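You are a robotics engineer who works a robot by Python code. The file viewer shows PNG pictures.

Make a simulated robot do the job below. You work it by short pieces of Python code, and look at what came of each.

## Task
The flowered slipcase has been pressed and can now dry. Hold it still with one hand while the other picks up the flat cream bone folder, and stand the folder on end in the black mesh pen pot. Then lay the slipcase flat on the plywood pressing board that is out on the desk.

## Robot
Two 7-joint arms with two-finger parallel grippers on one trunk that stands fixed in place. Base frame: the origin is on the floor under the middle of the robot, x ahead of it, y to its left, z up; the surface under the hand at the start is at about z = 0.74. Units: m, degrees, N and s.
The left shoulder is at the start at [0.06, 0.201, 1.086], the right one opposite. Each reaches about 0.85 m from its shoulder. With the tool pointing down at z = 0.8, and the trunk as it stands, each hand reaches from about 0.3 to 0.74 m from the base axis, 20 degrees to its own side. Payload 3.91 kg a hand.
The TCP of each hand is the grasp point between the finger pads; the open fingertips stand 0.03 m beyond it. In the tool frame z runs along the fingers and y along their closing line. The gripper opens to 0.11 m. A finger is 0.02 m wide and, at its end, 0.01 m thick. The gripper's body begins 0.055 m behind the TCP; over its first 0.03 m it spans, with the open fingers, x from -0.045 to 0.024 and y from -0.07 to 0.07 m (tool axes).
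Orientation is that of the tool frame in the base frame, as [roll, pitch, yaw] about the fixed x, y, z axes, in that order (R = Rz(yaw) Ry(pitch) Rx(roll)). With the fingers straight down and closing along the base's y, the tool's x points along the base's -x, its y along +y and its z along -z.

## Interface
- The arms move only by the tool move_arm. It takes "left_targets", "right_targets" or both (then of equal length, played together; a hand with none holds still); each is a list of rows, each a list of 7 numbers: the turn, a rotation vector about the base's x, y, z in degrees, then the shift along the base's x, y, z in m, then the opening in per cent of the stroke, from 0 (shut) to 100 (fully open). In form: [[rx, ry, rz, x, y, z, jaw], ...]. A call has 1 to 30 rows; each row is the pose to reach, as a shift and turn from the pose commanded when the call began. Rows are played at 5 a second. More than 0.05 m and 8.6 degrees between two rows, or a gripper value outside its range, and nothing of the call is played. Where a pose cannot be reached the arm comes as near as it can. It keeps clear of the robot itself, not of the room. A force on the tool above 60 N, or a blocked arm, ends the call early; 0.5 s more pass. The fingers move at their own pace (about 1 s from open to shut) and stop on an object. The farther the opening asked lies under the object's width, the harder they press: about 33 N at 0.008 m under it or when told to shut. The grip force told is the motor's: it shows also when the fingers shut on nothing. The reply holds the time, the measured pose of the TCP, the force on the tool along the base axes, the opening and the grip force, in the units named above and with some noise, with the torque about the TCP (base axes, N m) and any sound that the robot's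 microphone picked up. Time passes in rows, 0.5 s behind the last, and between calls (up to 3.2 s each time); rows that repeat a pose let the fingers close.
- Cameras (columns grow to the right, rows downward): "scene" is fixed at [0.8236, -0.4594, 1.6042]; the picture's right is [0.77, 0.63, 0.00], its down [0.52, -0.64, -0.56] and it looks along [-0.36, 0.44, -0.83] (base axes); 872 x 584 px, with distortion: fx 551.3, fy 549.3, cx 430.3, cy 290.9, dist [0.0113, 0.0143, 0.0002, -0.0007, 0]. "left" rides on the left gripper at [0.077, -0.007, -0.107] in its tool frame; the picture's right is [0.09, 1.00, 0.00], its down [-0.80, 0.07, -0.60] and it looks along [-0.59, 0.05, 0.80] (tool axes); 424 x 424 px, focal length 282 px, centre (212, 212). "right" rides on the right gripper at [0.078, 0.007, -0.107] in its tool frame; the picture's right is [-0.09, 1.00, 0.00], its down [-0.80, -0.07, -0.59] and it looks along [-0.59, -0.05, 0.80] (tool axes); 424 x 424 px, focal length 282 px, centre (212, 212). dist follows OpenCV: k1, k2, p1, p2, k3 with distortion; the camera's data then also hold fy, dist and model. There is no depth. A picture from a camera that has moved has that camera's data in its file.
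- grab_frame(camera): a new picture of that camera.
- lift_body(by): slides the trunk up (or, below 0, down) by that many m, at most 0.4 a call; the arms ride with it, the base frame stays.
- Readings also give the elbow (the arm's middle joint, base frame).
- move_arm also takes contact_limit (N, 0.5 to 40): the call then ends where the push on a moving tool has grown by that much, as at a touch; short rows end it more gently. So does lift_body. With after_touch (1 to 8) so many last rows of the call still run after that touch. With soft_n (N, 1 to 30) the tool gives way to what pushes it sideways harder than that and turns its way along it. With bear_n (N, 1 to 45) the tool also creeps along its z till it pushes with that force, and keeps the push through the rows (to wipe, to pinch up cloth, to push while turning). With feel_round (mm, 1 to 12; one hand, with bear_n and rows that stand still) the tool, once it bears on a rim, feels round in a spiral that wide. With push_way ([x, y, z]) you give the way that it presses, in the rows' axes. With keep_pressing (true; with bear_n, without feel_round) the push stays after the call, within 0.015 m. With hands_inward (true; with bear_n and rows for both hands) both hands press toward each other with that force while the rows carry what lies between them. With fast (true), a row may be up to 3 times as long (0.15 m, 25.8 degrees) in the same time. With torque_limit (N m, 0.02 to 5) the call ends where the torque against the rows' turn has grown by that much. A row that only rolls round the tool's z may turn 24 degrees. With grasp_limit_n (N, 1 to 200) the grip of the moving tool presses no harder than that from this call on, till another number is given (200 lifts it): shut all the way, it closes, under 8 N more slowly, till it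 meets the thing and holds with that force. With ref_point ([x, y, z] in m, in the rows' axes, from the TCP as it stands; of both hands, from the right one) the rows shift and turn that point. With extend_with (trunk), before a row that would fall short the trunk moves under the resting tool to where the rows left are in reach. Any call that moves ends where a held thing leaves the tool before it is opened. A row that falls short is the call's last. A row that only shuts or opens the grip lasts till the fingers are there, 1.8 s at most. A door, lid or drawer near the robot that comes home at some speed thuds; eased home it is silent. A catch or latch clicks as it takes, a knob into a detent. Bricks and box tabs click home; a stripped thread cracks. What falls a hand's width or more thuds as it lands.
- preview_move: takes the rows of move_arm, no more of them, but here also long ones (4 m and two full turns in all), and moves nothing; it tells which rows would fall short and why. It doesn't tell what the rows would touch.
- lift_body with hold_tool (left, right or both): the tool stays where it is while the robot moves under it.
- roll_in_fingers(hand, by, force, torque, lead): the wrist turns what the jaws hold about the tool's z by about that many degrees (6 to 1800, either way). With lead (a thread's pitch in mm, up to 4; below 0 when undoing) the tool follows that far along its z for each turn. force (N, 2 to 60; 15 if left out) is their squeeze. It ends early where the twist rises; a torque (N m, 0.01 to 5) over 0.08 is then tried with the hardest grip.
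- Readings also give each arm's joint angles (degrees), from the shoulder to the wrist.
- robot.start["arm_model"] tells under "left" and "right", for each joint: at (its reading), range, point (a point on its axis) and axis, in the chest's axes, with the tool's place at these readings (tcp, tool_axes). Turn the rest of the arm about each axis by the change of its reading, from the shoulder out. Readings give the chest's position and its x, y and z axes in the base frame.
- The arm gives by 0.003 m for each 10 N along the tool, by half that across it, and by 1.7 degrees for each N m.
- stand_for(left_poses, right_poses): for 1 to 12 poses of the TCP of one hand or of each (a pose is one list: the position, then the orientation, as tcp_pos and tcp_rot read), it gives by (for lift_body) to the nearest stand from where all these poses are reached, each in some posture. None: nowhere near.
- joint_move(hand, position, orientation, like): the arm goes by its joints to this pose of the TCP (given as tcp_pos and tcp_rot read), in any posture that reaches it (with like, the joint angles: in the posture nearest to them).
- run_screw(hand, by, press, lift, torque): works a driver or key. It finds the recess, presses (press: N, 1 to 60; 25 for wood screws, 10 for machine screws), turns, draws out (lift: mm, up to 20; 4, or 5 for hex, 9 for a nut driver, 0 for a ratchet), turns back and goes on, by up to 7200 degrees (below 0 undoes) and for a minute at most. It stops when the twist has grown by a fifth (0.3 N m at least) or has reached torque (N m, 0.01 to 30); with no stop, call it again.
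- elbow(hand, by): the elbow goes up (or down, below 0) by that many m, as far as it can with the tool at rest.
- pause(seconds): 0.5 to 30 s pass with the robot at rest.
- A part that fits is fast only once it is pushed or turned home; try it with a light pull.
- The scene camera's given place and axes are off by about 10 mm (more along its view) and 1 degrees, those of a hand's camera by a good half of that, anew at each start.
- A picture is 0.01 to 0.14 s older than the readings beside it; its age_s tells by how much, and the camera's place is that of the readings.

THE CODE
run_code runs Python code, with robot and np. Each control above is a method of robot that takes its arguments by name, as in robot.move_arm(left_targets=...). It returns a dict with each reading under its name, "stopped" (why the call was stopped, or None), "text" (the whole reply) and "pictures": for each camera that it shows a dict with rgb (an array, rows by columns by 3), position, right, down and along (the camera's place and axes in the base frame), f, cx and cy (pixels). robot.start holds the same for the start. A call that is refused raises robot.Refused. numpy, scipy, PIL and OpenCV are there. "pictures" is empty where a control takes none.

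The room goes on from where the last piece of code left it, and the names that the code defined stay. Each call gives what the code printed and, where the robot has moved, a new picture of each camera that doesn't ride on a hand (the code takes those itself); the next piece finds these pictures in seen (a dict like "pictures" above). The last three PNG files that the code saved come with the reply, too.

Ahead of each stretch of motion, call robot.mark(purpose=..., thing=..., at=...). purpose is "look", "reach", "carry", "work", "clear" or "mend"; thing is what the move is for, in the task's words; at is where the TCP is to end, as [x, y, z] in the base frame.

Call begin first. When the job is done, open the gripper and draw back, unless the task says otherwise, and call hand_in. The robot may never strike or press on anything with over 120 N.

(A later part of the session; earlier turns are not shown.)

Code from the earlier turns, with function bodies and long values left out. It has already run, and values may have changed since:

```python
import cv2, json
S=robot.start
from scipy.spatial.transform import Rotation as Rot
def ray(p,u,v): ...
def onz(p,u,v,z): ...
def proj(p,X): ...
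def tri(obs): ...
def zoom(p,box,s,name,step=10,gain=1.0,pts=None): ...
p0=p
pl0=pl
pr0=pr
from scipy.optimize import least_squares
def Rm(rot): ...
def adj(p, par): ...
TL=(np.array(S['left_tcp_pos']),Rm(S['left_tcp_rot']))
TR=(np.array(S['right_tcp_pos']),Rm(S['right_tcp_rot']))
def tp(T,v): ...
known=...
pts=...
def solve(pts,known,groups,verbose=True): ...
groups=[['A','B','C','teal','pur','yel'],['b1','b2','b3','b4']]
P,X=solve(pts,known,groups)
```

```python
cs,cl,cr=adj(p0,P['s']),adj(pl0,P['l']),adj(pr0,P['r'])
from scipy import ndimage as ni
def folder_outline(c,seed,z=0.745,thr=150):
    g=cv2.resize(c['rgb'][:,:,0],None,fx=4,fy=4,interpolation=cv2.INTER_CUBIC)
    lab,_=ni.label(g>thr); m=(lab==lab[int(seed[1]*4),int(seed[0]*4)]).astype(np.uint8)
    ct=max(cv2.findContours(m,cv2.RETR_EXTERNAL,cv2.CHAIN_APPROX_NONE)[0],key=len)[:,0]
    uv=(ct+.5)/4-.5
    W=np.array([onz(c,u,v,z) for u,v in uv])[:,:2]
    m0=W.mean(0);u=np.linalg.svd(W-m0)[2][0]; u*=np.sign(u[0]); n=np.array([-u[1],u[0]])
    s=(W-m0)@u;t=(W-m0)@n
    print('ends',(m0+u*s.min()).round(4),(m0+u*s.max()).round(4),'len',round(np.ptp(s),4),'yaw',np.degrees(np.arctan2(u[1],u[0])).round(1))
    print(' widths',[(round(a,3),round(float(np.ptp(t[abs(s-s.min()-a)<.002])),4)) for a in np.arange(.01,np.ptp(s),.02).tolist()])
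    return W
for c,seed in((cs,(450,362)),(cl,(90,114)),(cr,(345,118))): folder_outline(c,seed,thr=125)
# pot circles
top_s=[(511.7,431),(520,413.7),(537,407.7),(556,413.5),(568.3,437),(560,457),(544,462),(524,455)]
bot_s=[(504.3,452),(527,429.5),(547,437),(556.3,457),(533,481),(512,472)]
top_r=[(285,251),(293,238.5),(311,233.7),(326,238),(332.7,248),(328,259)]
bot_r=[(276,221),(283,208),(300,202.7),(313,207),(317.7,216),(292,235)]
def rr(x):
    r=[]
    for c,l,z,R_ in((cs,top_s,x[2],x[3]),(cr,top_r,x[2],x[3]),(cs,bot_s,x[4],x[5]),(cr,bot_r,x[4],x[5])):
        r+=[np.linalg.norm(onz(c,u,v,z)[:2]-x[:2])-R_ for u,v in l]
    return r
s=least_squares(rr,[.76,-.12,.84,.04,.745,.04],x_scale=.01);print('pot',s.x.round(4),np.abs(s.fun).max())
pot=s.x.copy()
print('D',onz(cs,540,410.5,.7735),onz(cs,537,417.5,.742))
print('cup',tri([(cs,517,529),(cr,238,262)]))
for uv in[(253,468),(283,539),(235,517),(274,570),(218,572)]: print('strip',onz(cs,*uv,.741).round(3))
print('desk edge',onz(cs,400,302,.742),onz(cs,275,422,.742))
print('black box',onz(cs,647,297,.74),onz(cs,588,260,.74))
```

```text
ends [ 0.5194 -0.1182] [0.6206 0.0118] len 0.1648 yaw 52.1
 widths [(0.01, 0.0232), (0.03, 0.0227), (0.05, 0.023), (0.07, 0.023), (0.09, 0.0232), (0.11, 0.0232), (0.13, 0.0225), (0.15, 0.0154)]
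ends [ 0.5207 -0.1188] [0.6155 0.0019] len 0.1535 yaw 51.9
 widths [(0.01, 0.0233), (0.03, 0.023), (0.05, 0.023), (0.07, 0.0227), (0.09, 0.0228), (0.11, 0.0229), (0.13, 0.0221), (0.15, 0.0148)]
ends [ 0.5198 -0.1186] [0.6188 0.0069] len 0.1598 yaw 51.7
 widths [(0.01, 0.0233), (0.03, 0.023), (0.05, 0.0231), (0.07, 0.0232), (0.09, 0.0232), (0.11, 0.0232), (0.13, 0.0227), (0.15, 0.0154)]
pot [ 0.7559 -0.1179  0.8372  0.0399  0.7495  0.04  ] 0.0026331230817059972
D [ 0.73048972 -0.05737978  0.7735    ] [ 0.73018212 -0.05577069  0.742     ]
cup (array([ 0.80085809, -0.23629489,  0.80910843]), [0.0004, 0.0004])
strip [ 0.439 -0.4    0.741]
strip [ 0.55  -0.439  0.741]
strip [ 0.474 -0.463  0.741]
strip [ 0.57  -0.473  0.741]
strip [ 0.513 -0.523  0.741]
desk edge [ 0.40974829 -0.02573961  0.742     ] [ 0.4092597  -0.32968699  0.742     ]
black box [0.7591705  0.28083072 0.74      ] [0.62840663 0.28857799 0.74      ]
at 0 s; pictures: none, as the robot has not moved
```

```python
def RT(psi,th,rho=0):
    a,t=np.radians([psi,th])
    z=np.array([np.cos(a)*np.cos(t),np.sin(a)*np.cos(t),-np.sin(t)]);y=np.array([-np.sin(a),np.cos(a),0]);x=np.cross(y,z)
    return np.stack([x,y,z],1)@Rot.from_euler('z',rho,degrees=True).as_matrix()
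def eul(R): return Rot.from_matrix(R).as_euler('xyz',degrees=True)
def rows(T0,poses):
    return [[*map(float,Rot.from_matrix(R@T0[1].T).as_rotvec(degrees=True)),*map(float,np.array(p)-T0[0]),float(j)] for p,R,j in poses]
AM=S['arm_model']; CH=np.array(S['chest position']); CA=np.array(S['chest axes']).T
def fk(h,q):
    m=AM[h];R=np.eye(3);t=np.zeros(3);P_=[]
    for i in range(7):
        a=np.array(m['axis'][i]);a/=np.linalg.norm(a);pt=np.array(m['point'][i])
        P_.append(CH+CA@(R@pt+t))
        Ri=Rot.from_rotvec(a*np.radians(q[i]-m['at'][i])).as_matrix()
        t=t+R@(pt-Ri@pt);R=R@Ri
    return CH+CA@(R@np.array(m['tcp'])+t),CA@R@np.array(m['tool_axes']).T,np.array(P_)
def ik(h,p,R,q0):
    def f(q):
        a,B,_=fk(h,q);return np.r_[(a-p)*1000,Rot.from_matrix(B@R.T).as_rotvec()*300,(q-q0)*.02]
    rg=np.array(AM[h]['range']);s=least_squares(f,np.clip(q0,rg[:,0]+.1,rg[:,1]-.1),bounds=(rg[:,0],rg[:,1]));return s.x,np.abs(s.fun[:6]).max()
from scipy.spatial.transform import Slerp
def sim(h,q,poses):
    q=np.array(q,float);p,R,_=fk(h,q)
    for p1,R1,_ in poses:
        sl=Slerp([0,1],Rot.from_matrix([R,R1]))
        for s in np.linspace(0,1,7)[1:]: q,e=ik(h,p+(np.array(p1)-p)*s,sl(s).as_matrix(),q)
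        p,R=np.array(p1),R1;J=fk(h,q)[2]
        print(np.round(p,3),q.round(0),round(e,1),'elb',J[3].round(2),'wr',J[5].round(2))
uf=np.array([np.cos(np.radians(52)),np.sin(np.radians(52)),0]);fe=np.array([.520,-.1185,0]);g=fe+.115*uf
for rho in(90,-90):
    seq=[(g+[0,0,.86],RT(52,90),50),(g+[0,0,.773],RT(52,90),50),(g+[0.02,-.02,.90],RT(50,80),0),([.745,-.127,.99],RT(30,15),0),([.745,-.127,.87],RT(30,15),0),([.68,-.165,.89],RT(30,15),50),
     ([.60,-.06,.83],RT(57,16,rho),80),([.637,.0,.81],RT(57,16,rho),80),([.60,-.03,.88],RT(62,16,rho),0),([.54,-.15,.88],RT(80,16,rho),0),([.56,-.31,.82],RT(90,16,rho),0),([.56,-.37,.84],RT(90,16,rho),80)]
    sim('right',S['right_joint angles'],seq)
    print(robot.preview_move(right_targets=rows(TR,seq))['text'])
RL=Rot.from_euler('x',-20,degrees=True).as_matrix()@RT(0,85)
print(RL[:,2])
hold=np.array([.659,.128,.7735])
seqL=[(hold-RL[:,2]*.06,RL,0),(hold-RL[:,2]*.03,RL,0)]
sim('left',S['left_joint angles'],seqL)
print(robot.preview_move(left_targets=rows(TL,seqL))['text'])
```

```text
[ 0.591 -0.028  0.86 ] [-14.  69.   4.  62. -27.  58. -20.] 0.0 elb [ 0.37 -0.17  1.23] wr [ 0.59 -0.03  1.07]
[ 0.591 -0.028  0.773] [-12.  79.   2.  58. -28.  51. -20.] 0.0 elb [ 0.38 -0.16  1.17] wr [ 0.59 -0.03  0.98]
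[ 0.611 -0.048  0.9  ] [-10.  61.   7.  67. -25.  51. -23.] 0.0 elb [ 0.35 -0.21  1.26] wr [ 0.59 -0.08  1.1 ]
[ 0.745 -0.127  0.99 ] [ 30.  68.  48.  75. -34.  -7. -37.] 0.0 elb [ 0.33 -0.39  1.15] wr [ 0.57 -0.23  1.04]
[ 0.745 -0.127  0.87 ] [ 36.  88.  56.  68. -49.  -7. -43.] 0.0 elb [ 0.33 -0.39  1.03] wr [ 0.57 -0.23  0.92]
[ 0.68  -0.165  0.89 ] [ 45.  78.  52.  86. -44. -14. -43.] 0.0 elb [ 0.29 -0.45  1.07] wr [ 0.51 -0.26  0.94]
[ 0.6  -0.06  0.83] [ 49.  93.  59.  86. -11.  12. -10.] 0.0 elb [ 0.28 -0.43  0.98] wr [ 0.49 -0.23  0.89]
[0.637 0.    0.81 ] [ 39. 100.  60.  74. -11.  11. -11.] 0.0 elb [ 0.32 -0.38  0.96] wr [ 0.53 -0.17  0.87]
[ 0.6  -0.03  0.88] [43. 87. 59. 87. -8. 14. -6.] 0.0 elb [ 0.31 -0.42  1.03] wr [ 0.51 -0.2   0.94]
[ 0.54 -0.15  0.88] [ 56.  81.  60.  82. -10.  50. -13.] 0.0 elb [ 0.25 -0.48  1.04] wr [ 0.51 -0.34  0.94]
[ 0.56 -0.31  0.82] [ 49.  90.  58.  33. -12.  95. -26.] 0.0 elb [ 0.28 -0.44  1.  ] wr [ 0.56 -0.51  0.88]
[ 0.56 -0.37  0.84] [ 43.  92.  58.   9. -12. 113. -28.] 0.0 elb [ 0.31 -0.41  0.99] wr [ 0.56 -0.57  0.9 ]
every row is in reach
[ 0.591 -0.028  0.86 ] [-14.  69.   4.  62. -27.  58. -20.] 0.0 elb [ 0.37 -0.17  1.23] wr [ 0.59 -0.03  1.07]
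[ 0.591 -0.028  0.773] [-12.  79.   2.  58. -28.  51. -20.] 0.0 elb [ 0.38 -0.16  1.17] wr [ 0.59 -0.03  0.98]
[ 0.611 -0.048  0.9  ] [-10.  61.   7.  67. -25.  51. -23.] 0.0 elb [ 0.35 -0.21  1.26] wr [ 0.59 -0.08  1.1 ]
[ 0.745 -0.127  0.99 ] [ 30.  68.  48.  75. -34.  -7. -37.] 0.0 elb [ 0.33 -0.39  1.15] wr [ 0.57 -0.23  1.04]
[ 0.745 -0.127  0.87 ] [ 36.  88.  56.  68. -49.  -7. -43.] 0.0 elb [ 0.33 -0.39  1.03] wr [ 0.57 -0.23  0.92]
[ 0.68  -0.165  0.89 ] [ 45.  78.  52.  86. -44. -14. -43.] 0.0 elb [ 0.29 -0.45  1.07] wr [ 0.51 -0.26  0.94]
[ 0.6  -0.06  0.83] [  38.   80.   38.   86. -115.  -22.  -70.] 0.0 elb [ 0.32 -0.41  1.07] wr [ 0.49 -0.23  0.89]
[0.637 0.    0.81 ] [  28.   88.   39.   74. -114.  -20.  -68.] 0.0 elb [ 0.36 -0.36  1.04] wr [ 0.53 -0.17  0.87]
[ 0.6  -0.03  0.88] [  31.   73.   36.   87. -116.  -24.  -61.] 0.0 elb [ 0.34 -0.39  1.12] wr [ 0.51 -0.2   0.94]
[ 0.54 -0.15  0.88] [  35.   64.   20.   82. -138.  -58.  -47.] 0.0 elb [ 0.31 -0.42  1.17] wr [ 0.51 -0.34  0.94]
[ 0.56 -0.31  0.82] [  39.   83.   12.   33. -150.  -97.  -39.] 0.0 elb [ 0.32 -0.41  1.05] wr [ 0.56 -0.51  0.88]
[ 0.56 -0.37  0.84] [  40.   90.   13.    9. -149. -113.  -32.] 0.0 elb [ 0.32 -0.41  1.01] wr [ 0.56 -0.57  0.9 ]
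every row is in reach
[ 0.08715574 -0.34071865 -0.93611681]
[0.654 0.148 0.83 ] [ 7. 70.  8. 54. -9. 52.  0.] 0.0 elb [0.38 0.28 1.18] wr [0.64 0.22 1.02]
[0.656 0.138 0.802] [ 7. 74.  7. 51. -9. 50.  0.] 0.0 elb [0.38 0.27 1.16] wr [0.64 0.21 0.99]
every row is in reach
at 0 s; pictures: scene
```

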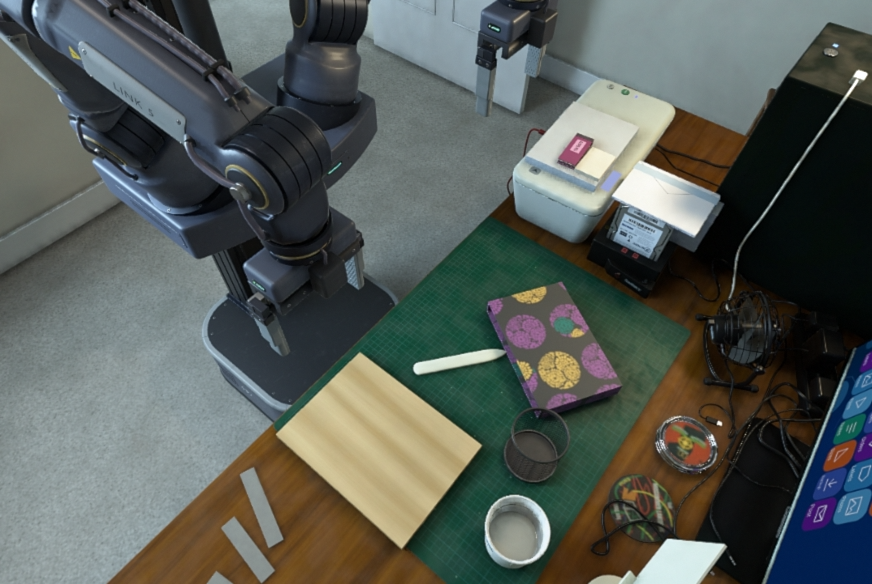

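```python
from scipy.interpolate import PchipInterpolator
from scipy.spatial.transform import RotationSpline
def path(T0,j0,vias,n=None,step=.035,ang=6.5):
    Ps=np.array([T0[0]]+[v[0] for v in vias],float);Rs=Rot.from_matrix([T0[1]]+[v[1] for v in vias]);Js=[j0]+[v[2] for v in vias]
    d=[max(np.linalg.norm(Ps[i+1]-Ps[i])/step,np.degrees((Rs[i+1]*Rs[i].inv()).magnitude())/ang,1e-3) for i in range(len(vias))]
    s=np.r_[0,np.cumsum(d)]
    fp=PchipInterpolator(s,Ps);fj=PchipInterpolator(s,Js)
    mid=Slerp(s,Rs)(s[-1]/2);fr=PchipInterpolator(s,(Rs*mid.inv()).as_rotvec())
    if n is None:n=int(np.ceil(s[-1]))+3
    k=np.arange(n)+.5;w=np.minimum(1,np.minimum(k,n-k)/3.);t=np.minimum(np.cumsum(w)/w.sum(),1)*s[-1]
    return [(fp(a),(Rot.from_rotvec(fr(a))*mid).as_matrix(),float(np.clip(fj(a),0,100))) for a in t]
def chk(T0,ps):
    a=[T0]+[(p,R) for p,R,_ in ps]
    return len(ps),round(max(np.linalg.norm(a[i+1][0]-a[i][0]) for i in range(len(ps))),4),round(max(np.degrees(Rot.from_matrix(a[i+1][1]@a[i][1].T).magnitude()) for i in range(len(ps))),1)
cmd={'left':TL,'right':TR};jaw={'left':100,'right':100};last=dict(S)
def meas(h): return (np.array(last[h+'_tcp_pos']),Rm(last[h+'_tcp_rot']))
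def go(left=None,right=None,**kw):
    a={}
    for h,ps in(('left',left),('right',right)):
        if ps is not None:a[h+'_targets']=rows(cmd[h],ps)
    r=robot.move_arm(**a,**kw);last.update(r)
    for h,ps in(('left',left),('right',right)):
        if ps is not None:
            cmd[h]=meas(h) if (r['stopped'] or 'bear_n' in kw or 'soft_n' in kw) else (np.array(ps[-1][0]),ps[-1][1]);jaw[h]=ps[-1][2]
    print('stopped:',r['stopped']);print(r['text']);return r
def cam(h):
    q=robot.grab_frame(camera=h)['pictures'][h];return q,adj(q,P[h[0]])
holdT=hold-RL[:,2]*.03+[0,0,.004]
pL=path(TL,100,[(holdT+[-.03,.01,.12],RL,15),(holdT+[0,0,.012],RL,0)],n=16)
pR=path(TR,100,[(g+[-.015,-.03,.89],RT(46,90),55),(g+[0,0,.825],RT(52,90),45)],n=16)
print(chk(TL,pL),chk(TR,pR))
print(robot.preview_move(left_targets=rows(TL,pL),right_targets=rows(TR,pR))['text'])
robot.mark(purpose='reach',thing='flowered slipcase',at=holdT.tolist())
r=go(left=pL,right=pR)
pl1,cl1=cam('left');pr1,cr1=cam('right');TL1,TR1=meas('left'),meas('right')
zoom(cl1,(0,0,424,300),3,'a.png',step=20,gain=1.3,pts=proj(cl1,np.array([X[k] for k in('A','B','C','teal','pur','yel')])))
zoom(cr1,(0,0,424,300),3,'b.png',step=20,gain=1.3,pts=proj(cr1,np.array([X['tip'],X['A'],X['pur'],fe+[0,0,.745],g+[0,0,.748]])))
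```

```text
(16, np.float64(0.0309), np.float64(3.3)) (16, np.float64(0.0284), np.float64(5.5))
every row is in reach
stopped: None
t: 4.6
left_tcp_pos: [0.6549, 0.1374, 0.8181]
left_tcp_rot: [-159.9, 4.5, -178.4]
left_wrist_force: [0.2, 0.5, 0.1]
left_ft_torque: [0.02, 0.02, 0.04]
left_width: 0.0001
left_grasp_force: 23.8
left_joint angles: [5.0, 70.9, 4.1, 54.0, -4.6, 50.2, -1.0]
left_elbow: [0.3771, 0.2661, 1.181]
right_tcp_pos: [0.5898, -0.0287, 0.8257]
right_tcp_rot: [-179.8, -0.2, -128.1]
right_wrist_force: [-0.6, -0.5, -0.3]
right_ft_torque: [0.0, 0.01, -0.02]
right_width: 0.0489
right_grasp_force: 0.0
right_joint angles: [-14.1, 71.7, 2.6, 62.2, -27.4, 54.6, -19.3]
right_elbow: [0.3706, -0.1645, 1.2159]
left joints allow a turn about the tool's z of: [190.0, -190.0]
right joints allow a turn about the tool's z of: [230.0, -170.0]
trunk travel left (down, up): [-0.53, 0.06]
chest position: [0.0039, 0.0004, 1.0859]
chest axes: [[1.0, 0.0, -0.003], [0.0, 1.0, -0.0004], [0.003, 0.0004, 1.0]]
at 5 s; pictures: scene, a.png, b.png
```

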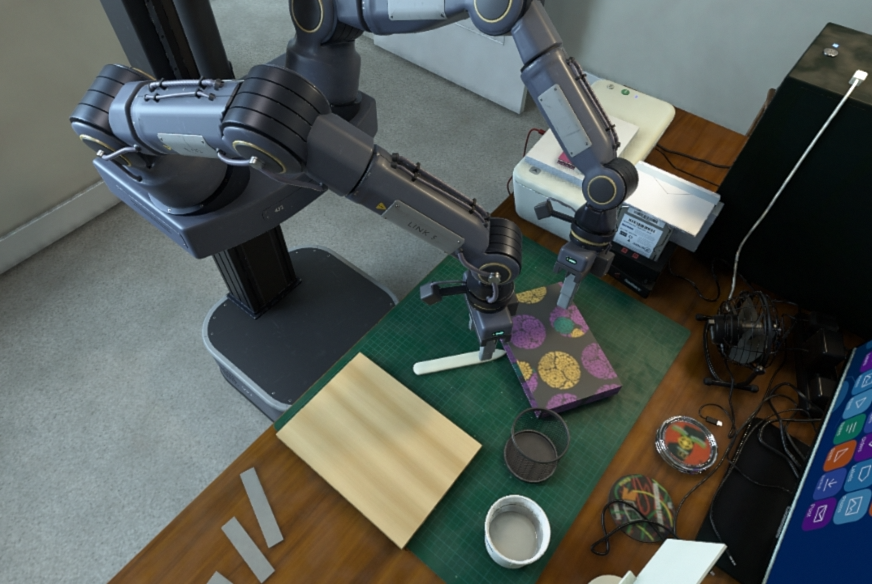

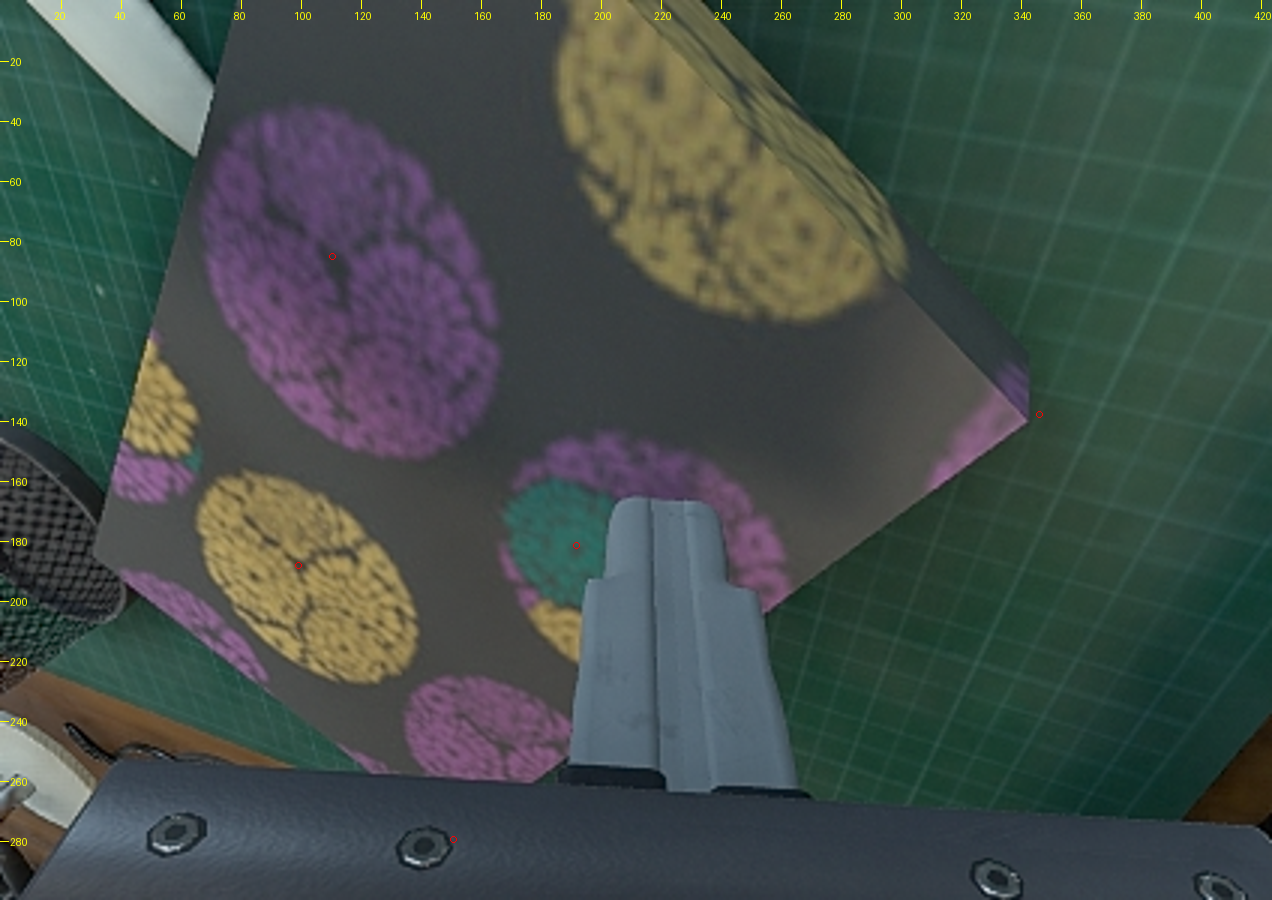

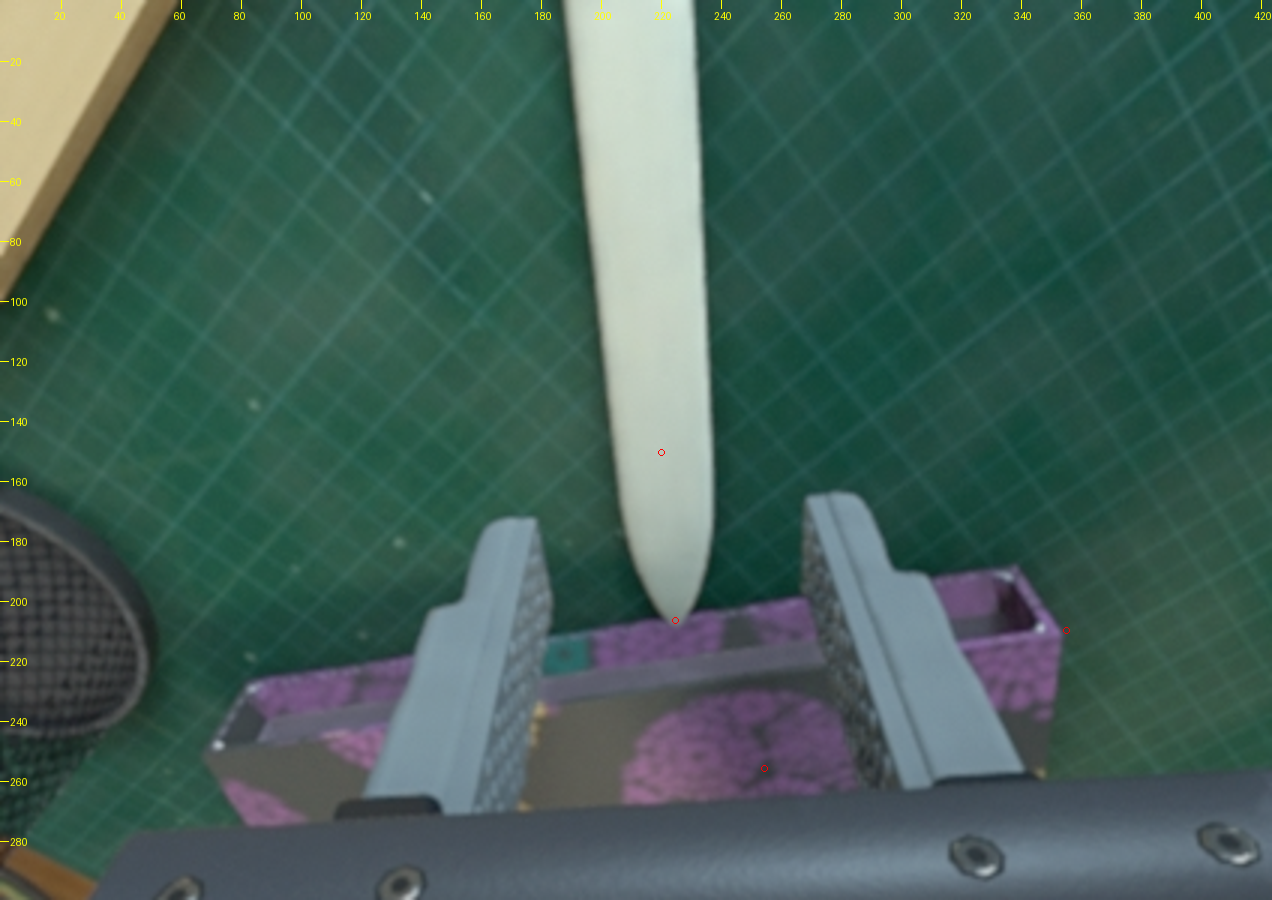

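```python
zoom(cr1,(55,205,155,275),10,'a.png',gain=1.6)
zoom(cr1,(285,170,375,240),10,'b.png',gain=1.6)
zoom(cr1,(175,160,285,250),10,'c.png',gain=1.6)
```

```text
at 5 s; pictures: a.png, b.png, c.png
```

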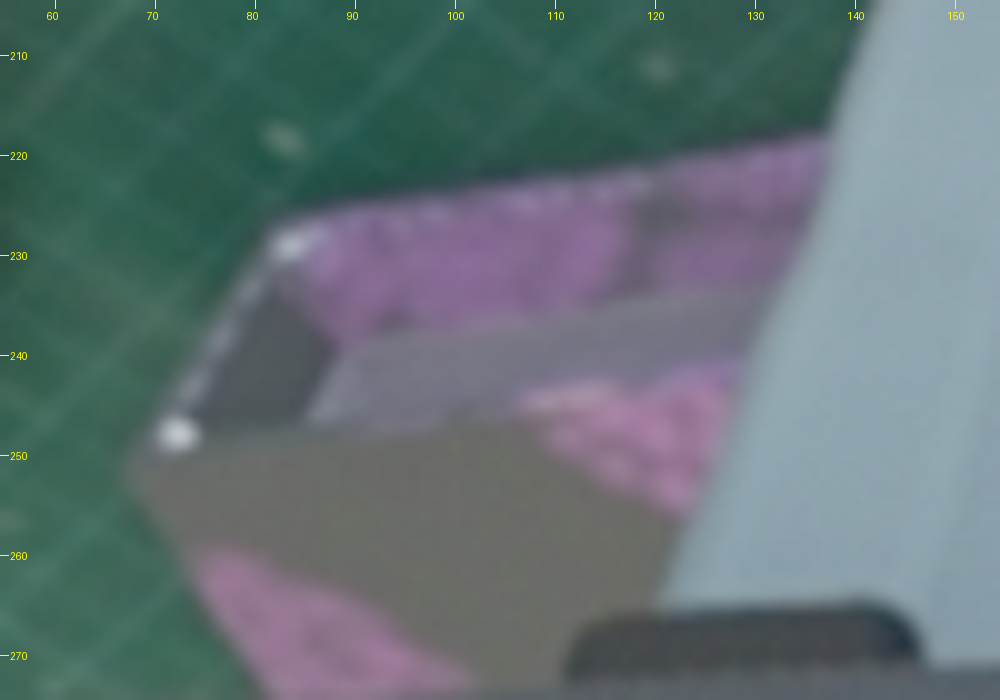

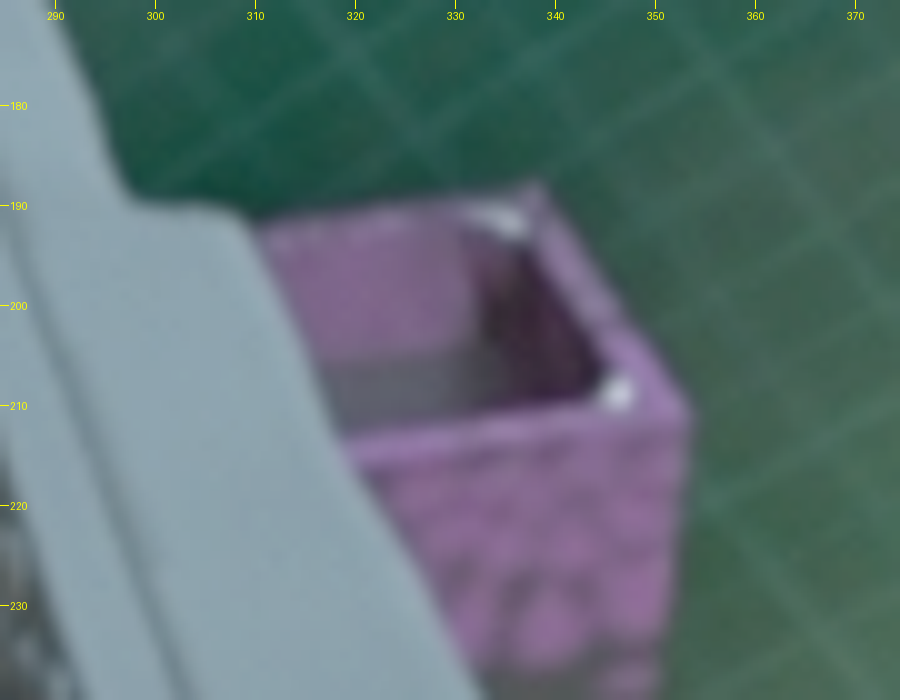

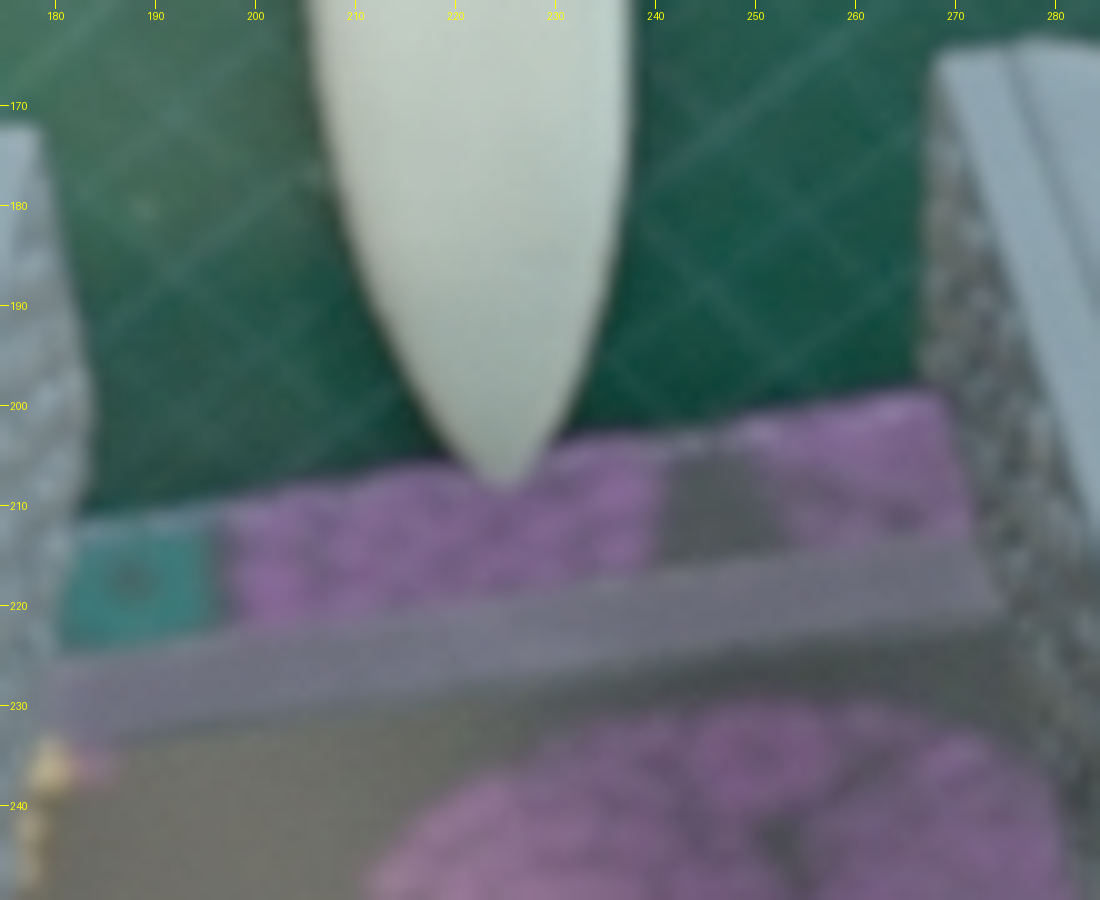

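```python
pts['A'].append(('r',pr1,353.7,211.3));pts['Ab'].append(('r',pr1,338.3,187.5))
pts['D']=[('s',p0,540,410.5),('r',pr1,67,252),('l',pl1,31,183.5)]
pts['Db']=[('s',p0,537,418),('r',pr1,82,225.7)]
pts['B'].append(('l',pl1,342,140));pts['yel'].append(('l',pl1,99,187.5))
pts['tip']=[('s',p0,506.3,351.3),('r',pr0,383,148.3),('r',pr1,224.5,208.5)]
pts['m1']=[('s',p0,501,392),('r',pr1,132.3,180),('l',pl1,33.3,96.5)]
pts['m2']=[('s',p0,531,417),('r',pr1,83,218.5)]
pts['m3']=[('s',p0,474.5,435.3),('r',pr1,17.3,104.3)]
known+=[('r',pr1,TR1,(1,.0246),(268,165)),('r',pr1,TR1,(1,-.0246),(178.5,172)),('l',pl1,TL1,(1,0),(222,166))]
groups=[['A','B','C','D','teal','pur','yel'],['b1','b2','b3','b4'],['Ab','Db','m1','m2','m3','sp2']]
P,X=solve(pts,known,groups)
cs=adj(p0,P['s']);cr1=adj(pr1,P['r'])
for c,seed in((cs,(450,362)),(cr1,(215,100))): folder_outline(c,seed,thr=125)
```

```text
cost 22.204397246063074 89 -0.0006270859433444259 9.330232349148032e-05 max 1.6468568437837507 11
s [ 1.21  0.71 -0.37] [-0.002  -0.0076  0.0243]
l [-0.06  0.04  0.03] [-0.005  -0.0026 -0.0066]
r [ 0.23 -0.41 -0.1 ] [-0.0044 -0.0018 -0.0056]
A [0.5455 0.0609 0.774 ] [0.0005 0.0008 0.0011]
B [0.624  0.183  0.7743] [0.0007 0.0006 0.0012]
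C [0.8099 0.0644 0.7742] [0.0011 0.0012 0.0012]
teal [0.676  0.1037 0.7741] [0.001  0.0011 0.0012]
pur [0.6245 0.0488 0.7741] [0.0008 0.0009 0.0012]
yel [0.7084 0.0233 0.774 ] [0.0008 0.0007 0.0011]
Ab [0.5455 0.0609 0.7422] [0.0005 0.0008 0.0012]
tip [0.6233 0.0126 0.7459] [0.0009 0.0011 0.0021]
b1 [ 0.43   -0.1542  0.7541] [0.0008 0.0008 0.0016]
b2 [ 0.6906 -0.1539  0.7544] [0.001  0.0008 0.0016]
b3 [ 0.6907 -0.345   0.7542] [0.0012 0.0009 0.0017]
b4 [ 0.4307 -0.344   0.7543] [0.0011 0.0009 0.0017]
sp2 [0.5593 0.2053 0.742 ] [0.0011 0.0012 0.0013]
D [ 0.7313 -0.0563  0.7736] [0.0007 0.0006 0.001 ]
Db [ 0.7309 -0.0569  0.742 ] [0.0009 0.0007 0.0012]
m1 [ 0.6603 -0.0553  0.7424] [0.0006 0.0005 0.001 ]
m2 [ 0.7227 -0.0609  0.7421] [0.0009 0.0007 0.0012]
m3 [ 0.6701 -0.1434  0.7419] [0.0008 0.0007 0.0012]
ends [ 0.5198 -0.1179] [0.6212 0.0122] len 0.1649 yaw 52.1
 widths [(0.01, 0.0232), (0.03, 0.0227), (0.05, 0.023), (0.07, 0.023), (0.09, 0.0231), (0.11, 0.0232), (0.13, 0.0225), (0.15, 0.0157)]
ends [ 0.5373 -0.0967] [0.6127 0.001 ] len 0.1234 yaw 52.3
 widths [(0.01, 0.0226), (0.03, 0.0228), (0.05, 0.0225), (0.07, 0.0225), (0.09, 0.0223), (0.11, 0.0205)]
at 5 s; pictures: none, as the robot has not moved
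```

```python
robot.mark(purpose='work',thing='flowered slipcase (hold it still)',at=holdT.tolist())
r=go(left=[(cmd['left'][0]+[0,0,-.002],RL,0)]*8,bear_n=5,push_way=[0,0,-1],keep_pressing=True)
```

```text
stopped: None
t: 6.5
left_tcp_pos: [0.6551, 0.1375, 0.8047]
left_tcp_rot: [-159.7, 4.5, -178.3]
left_wrist_force: [-2.4, 0.1, 5.6]
left_mean force: [-0.32, -0.04, 1.64]
left_still pressing with: 5
left_ft_torque: [-0.01, 0.14, -0.02]
left_width: 0.0001
left_grasp_force: 23.8
left_joint angles: [5.5, 72.6, 4.2, 52.9, -4.6, 49.6, -1.5]
left_elbow: [0.3817, 0.267, 1.1706]
right_tcp_pos: [0.5893, -0.0285, 0.8261]
right_tcp_rot: [-179.8, -0.2, -128.1]
right_wrist_force: [0.3, 0.2, 0.1]
right_mean force: [-0.15, 0.15, 0.19]
right_ft_torque: [0.01, 0.04, -0.04]
right_width: 0.0489
right_grasp_force: 0.0
right_joint angles: [-14.1, 71.7, 2.6, 62.2, -27.4, 54.7, -19.3]
right_elbow: [0.3728, -0.1628, 1.2122]
left joints allow a turn about the tool's z of: [190.0, -200.0]
trunk travel left (down, up): [-0.53, 0.06]
chest position: [0.0029, -0.0003, 1.0851]
chest axes: [[1.0, 0.0, -0.0025], [0.0, 1.0, -0.0004], [0.0025, 0.0004, 1.0]]
at 7 s; pictures: scene
```

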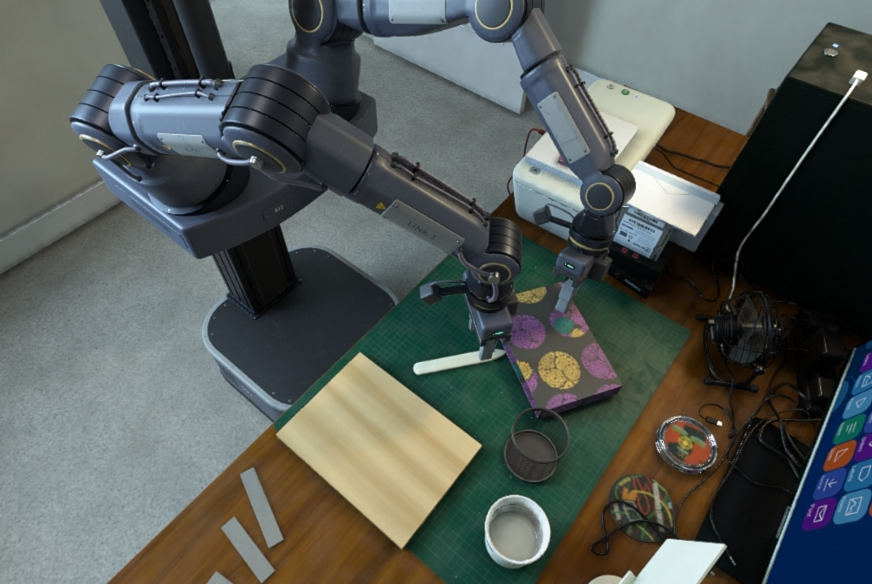

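```python
G=g+[.0008,.0005,.7722]
robot.mark(purpose='reach',thing='cream bone folder',at=G.tolist())
pR=path(cmd['right'],45,[(G,RT(52,90),36)],n=7);print(chk(cmd['right'],pR))
r=go(right=pR)
pr2,cr2=cam('right');zoom(cr2,(80,0,380,280),4,'a.png',step=20,gain=1.3)
```

```text
(7, np.float64(0.0132), np.float64(0.0))
stopped: None
t: 8.2
left_tcp_pos: [0.6552, 0.1376, 0.8049]
left_tcp_rot: [-159.7, 4.5, -178.3]
left_wrist_force: [-0.7, -0.4, 4.8]
left_still pressing with: 5
left_ft_torque: [-0.02, 0.07, 0.02]
left_width: 0.0001
left_grasp_force: 24.1
left_joint angles: [5.5, 72.5, 4.2, 53.1, -4.6, 49.5, -1.6]
left_elbow: [0.3825, 0.2641, 1.1735]
right_tcp_pos: [0.5903, -0.0276, 0.772]
right_tcp_rot: [-180.0, -0.3, -128.2]
right_wrist_force: [-0.1, 0.5, 0.5]
right_ft_torque: [-0.01, 0.01, 0.01]
right_width: 0.0413
right_grasp_force: 0.4
right_joint angles: [-12.7, 78.1, 1.7, 59.0, -27.9, 51.1, -19.6]
right_elbow: [0.383, -0.1556, 1.1766]
right joints allow a turn about the tool's z of: [230.0, -160.0]
trunk travel left (down, up): [-0.53, 0.06]
chest position: [0.0032, -0.0004, 1.0851]
chest axes: [[1.0, -0.0001, -0.0028], [0.0001, 1.0, -0.0003], [0.0028, 0.0003, 1.0]]
at 8 s; pictures: scene, a.png
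```

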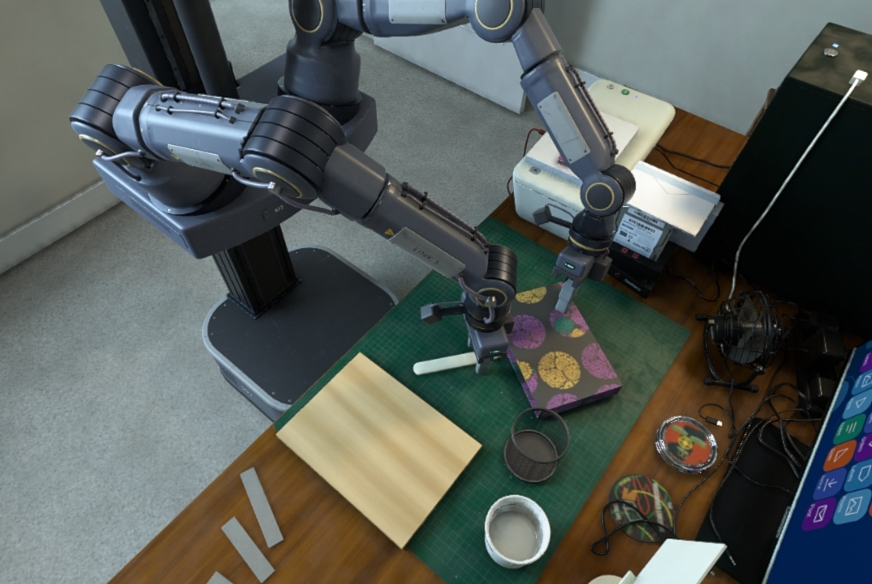

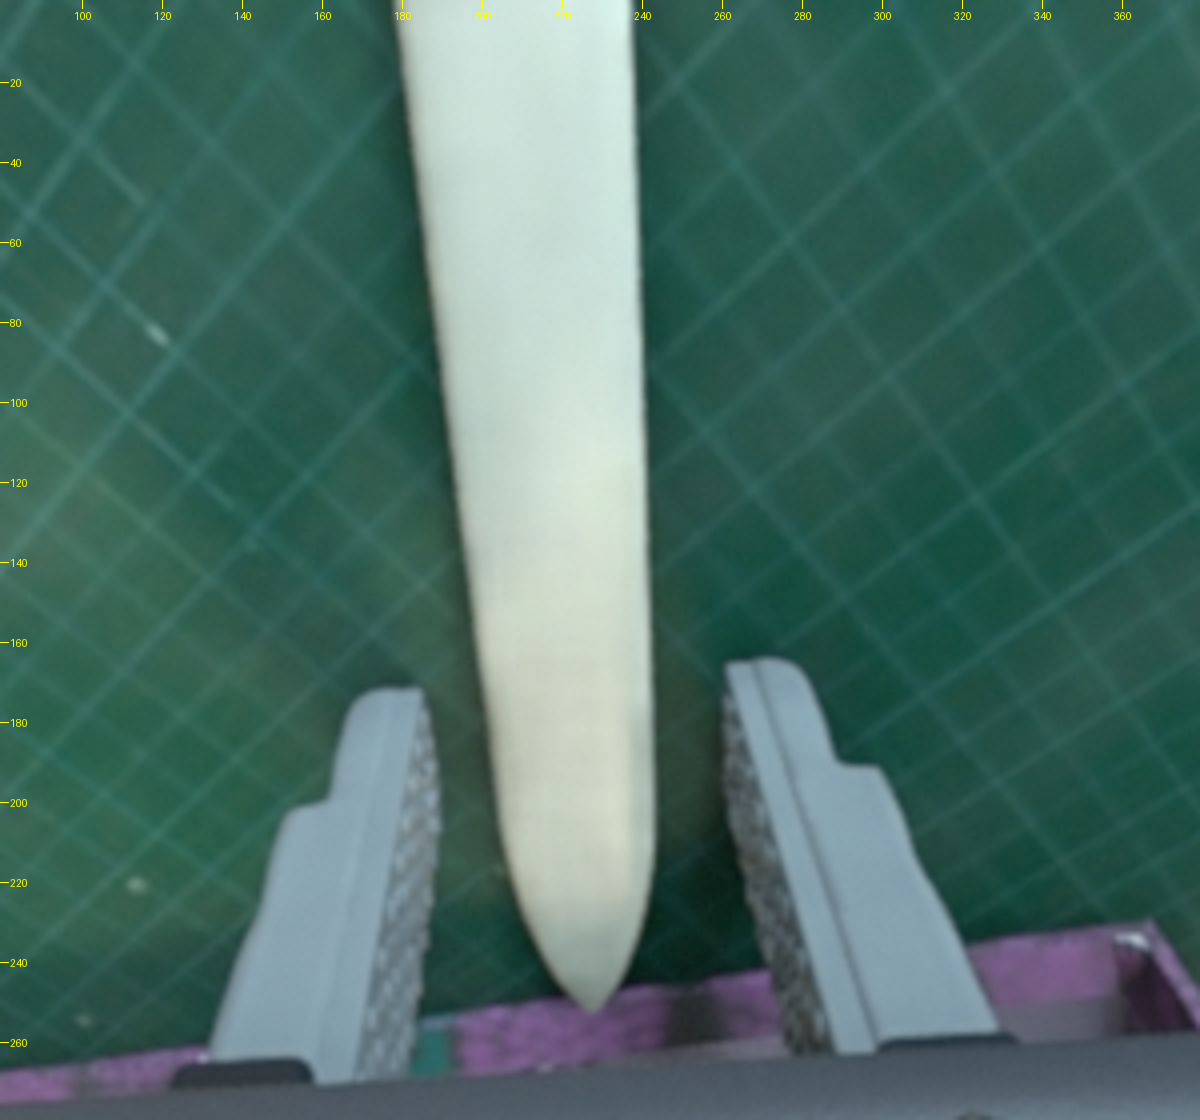

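```python
G2=G+[0,0,-.0004]
r=go(right=[(G2,RT(52,90),25),(G2,RT(52,90),0)])
pr3,cr3=cam('right');zoom(cr3,(80,0,380,280),4,'a.png',step=20,gain=1.3);TR3=meas('right')
```

```text
stopped: None
t: 9.4
left_tcp_pos: [0.6552, 0.1376, 0.805]
left_tcp_rot: [-159.7, 4.6, -178.3]
left_wrist_force: [-0.8, -0.7, 4.4]
left_still pressing with: 5
left_ft_torque: [-0.05, 0.04, 0.01]
left_width: 0.0001
left_grasp_force: 23.7
left_joint angles: [5.5, 72.5, 4.2, 53.1, -4.5, 49.5, -1.6]
left_elbow: [0.3825, 0.2641, 1.1735]
right_tcp_pos: [0.5899, -0.0274, 0.7723]
right_tcp_rot: [-179.8, 0.1, -128.1]
right_wrist_force: [0.2, 0.0, 2.3]
right_ft_torque: [-0.01, 0.06, 0.0]
right_width: 0.0217
right_grasp_force: 32.8
right_joint angles: [-12.6, 77.9, 1.7, 59.6, -28.0, 50.4, -19.4]
right_elbow: [0.381, -0.158, 1.1765]
right joints allow a turn about the tool's z of: [230.0, -160.0]
trunk travel left (down, up): [-0.53, 0.06]
chest position: [0.0031, -0.0003, 1.0851]
chest axes: [[1.0, 0.0, -0.0026], [0.0, 1.0, -0.0004], [0.0026, 0.0004, 1.0]]
at 9 s; pictures: scene, a.png
```

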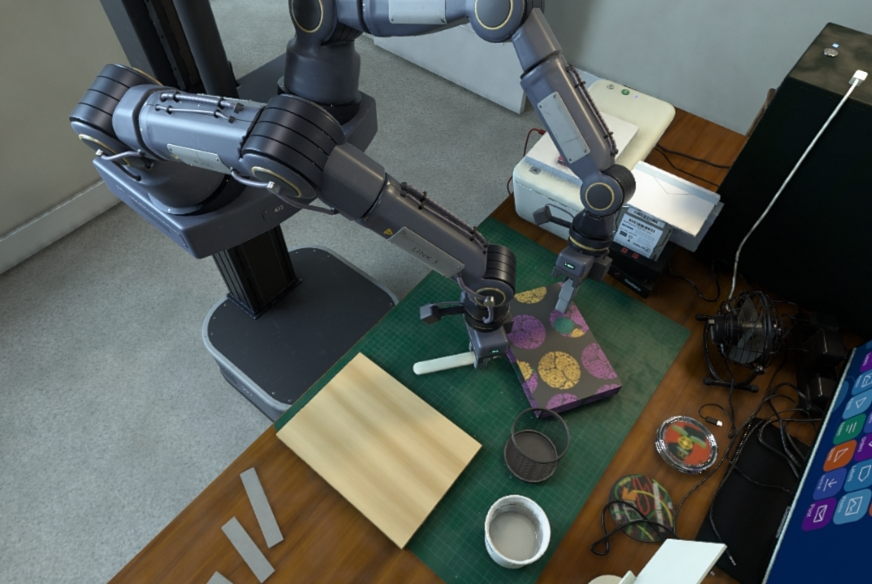

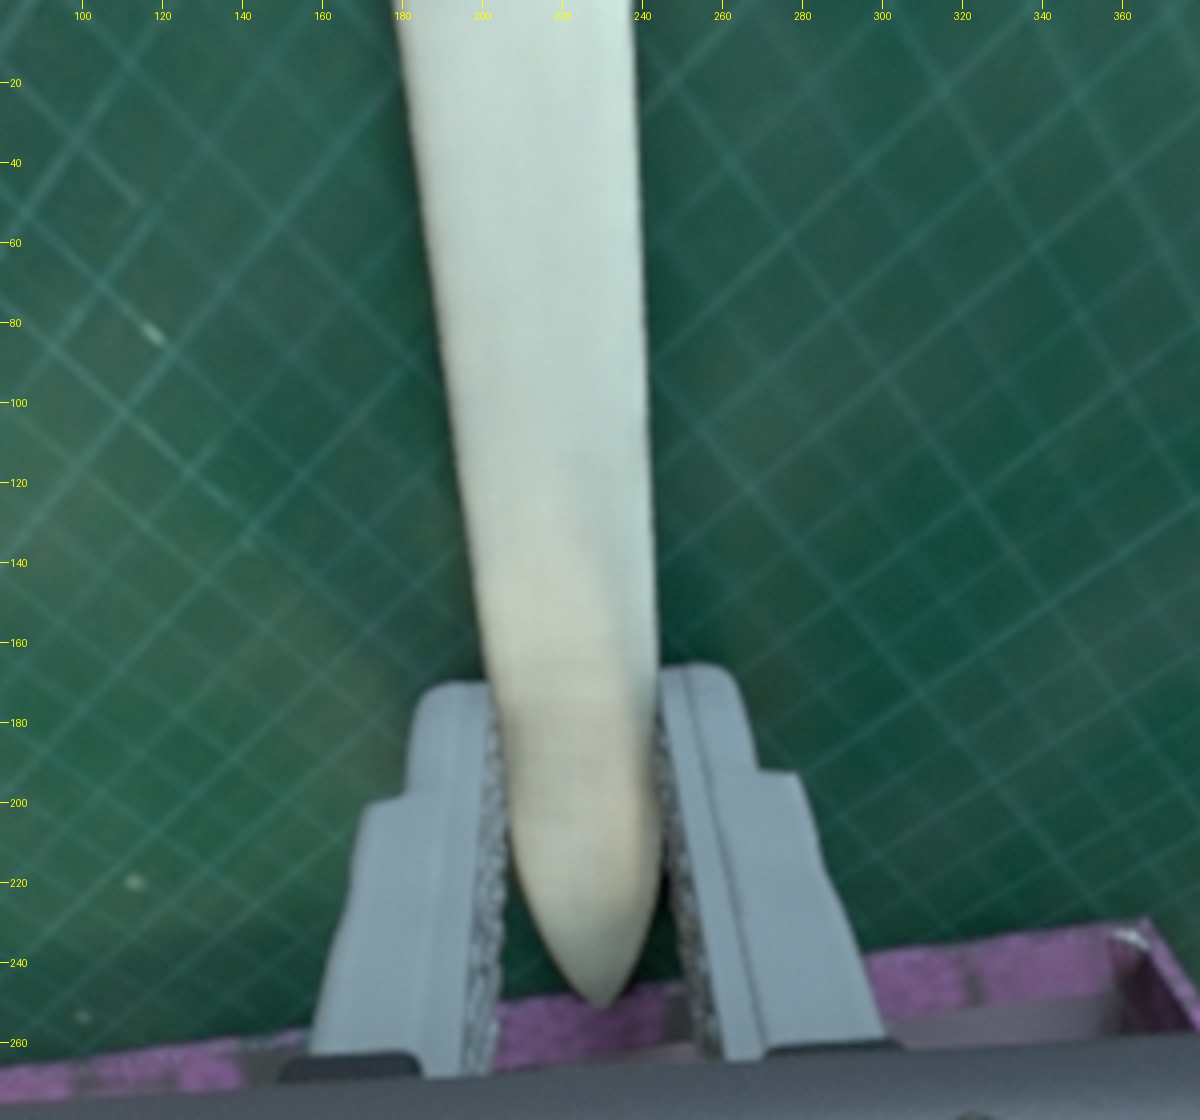

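```python
fend=np.array([.115,0,.0265]);RP=RT(45,14);dP=np.array([np.cos(np.radians(45)),np.sin(np.radians(45)),0])
PC=np.array([.7565,-.118,0])
def tcp_for_end(e,R): return np.array(e)-R@fend
over=tcp_for_end(PC+dP*.002+[0,0,.862],RP);down=tcp_for_end(PC+dP*.004+[0,0,.746],RP)
v=[(G2-uf*.012+[0,0,.022],RT(52,90),0),(G2+[.0,-.025,.09],RT(51,80),0),(tcp_for_end([.68,-.14,.876],RT(47,36)),RT(47,36),0),(over,RP,0)]
pR=path(cmd['right'],0,v,step=.03,ang=6);print(chk(cmd['right'],pR))
for p_,R_,_ in pR: print(p_.round(3),(p_+R_@fend).round(3),(p_+R_@[-.05,0,.0265]).round(3))
t=robot.preview_move(right_targets=rows(cmd['right'],pR+[(down,RP,0)]))['text'];print(t)
if t.startswith('every row'):
    robot.mark(purpose='carry',thing='cream bone folder, into the black mesh pen pot',at=down.tolist())
    r=go(right=pR)
    pr4,cr4=cam('right');ps4,cs4=cam('scene');T4=meas('right')
    ring=np.array([PC+[.04*np.cos(a),.04*np.sin(a),.838] for a in np.linspace(0,6.28,24)])
    fp=np.array([tp(T4,fend),tp(T4,[-.05,0,.0265])])
    zoom(cr4,(0,0,424,300),3,'a.png',step=20,gain=1.3,pts=proj(cr4,np.r_[ring,fp]))
    zoom(cs4,(450,330,630,500),6,'b.png',gain=1.5,pts=proj(cs4,np.r_[ring,fp]))
```

```text
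(18, np.float64(0.0302), np.float64(6.0))
[ 0.59  -0.029  0.776] [ 0.519 -0.12   0.749] [0.62  0.01  0.749]
[ 0.585 -0.035  0.788] [ 0.514 -0.125  0.762] [0.616 0.005 0.762]
[ 0.585 -0.041  0.811] [ 0.514 -0.131  0.782] [ 0.616 -0.002  0.785]
[ 0.588 -0.047  0.84 ] [ 0.518 -0.135  0.803] [ 0.621 -0.006  0.819]
[ 0.592 -0.053  0.865] [ 0.524 -0.137  0.818] [ 0.626 -0.011  0.848]
[ 0.601 -0.061  0.887] [ 0.535 -0.141  0.83 ] [ 0.636 -0.018  0.875]
[ 0.613 -0.068  0.909] [ 0.55  -0.143  0.843] [ 0.649 -0.025  0.902]
[ 0.63  -0.077  0.93 ] [ 0.571 -0.146  0.854] [ 0.666 -0.034  0.928]
[ 0.648 -0.085  0.949] [ 0.594 -0.147  0.864] [ 0.685 -0.042  0.953]
[ 0.667 -0.092  0.965] [ 0.618 -0.147  0.872] [ 0.704 -0.051  0.975]
[ 0.686 -0.099  0.976] [ 0.643 -0.146  0.877] [ 0.722 -0.058  0.993]
[ 0.702 -0.104  0.983] [ 0.667 -0.143  0.878] [ 0.738 -0.065  1.005]
[ 0.717 -0.107  0.985] [ 0.688 -0.138  0.874] [ 0.751 -0.071  1.011]
[ 0.73  -0.11   0.984] [ 0.708 -0.133  0.871] [ 0.762 -0.076  1.016]
[ 0.742 -0.113  0.984] [ 0.728 -0.127  0.867] [ 0.772 -0.082  1.02 ]
[ 0.752 -0.114  0.982] [ 0.745 -0.121  0.864] [ 0.78  -0.086  1.022]
[ 0.758 -0.115  0.981] [ 0.755 -0.118  0.863] [ 0.785 -0.088  1.022]
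[ 0.759 -0.115  0.98 ] [ 0.758 -0.117  0.862] [ 0.786 -0.088  1.022]
every row is in reach
stopped: None
t: 14.0
left_tcp_pos: [0.6552, 0.1376, 0.8048]
left_tcp_rot: [-159.8, 4.5, -178.3]
left_wrist_force: [-0.2, 0.7, 5.0]
left_still pressing with: 5
left_ft_torque: [0.0, 0.03, -0.03]
left_width: 0.0001
left_grasp_force: 23.4
left_joint angles: [5.5, 72.6, 4.2, 53.0, -4.6, 49.5, -1.6]
left_elbow: [0.3825, 0.2641, 1.1735]
right_tcp_pos: [0.7563, -0.1161, 0.9811]
right_tcp_rot: [179.4, 76.1, -135.8]
right_wrist_force: [-1.5, 0.4, -0.3]
right_ft_torque: [0.03, -0.01, 0.03]
right_width: 0.0217
right_grasp_force: 32.9
right_joint angles: [33.1, 79.4, 63.3, 61.3, -12.1, 18.7, -77.3]
right_elbow: [0.3391, -0.3939, 1.0839]
right joints allow a turn about the tool's z of: [300.0, -120.0]
trunk travel left (down, up): [-0.53, 0.06]
chest position: [0.0026, 0.0003, 1.0858]
chest axes: [[1.0, 0.0, -0.0027], [0.0, 1.0, 0.0004], [0.0027, -0.0004, 1.0]]
at 14 s; pictures: scene, a.png, b.png
```

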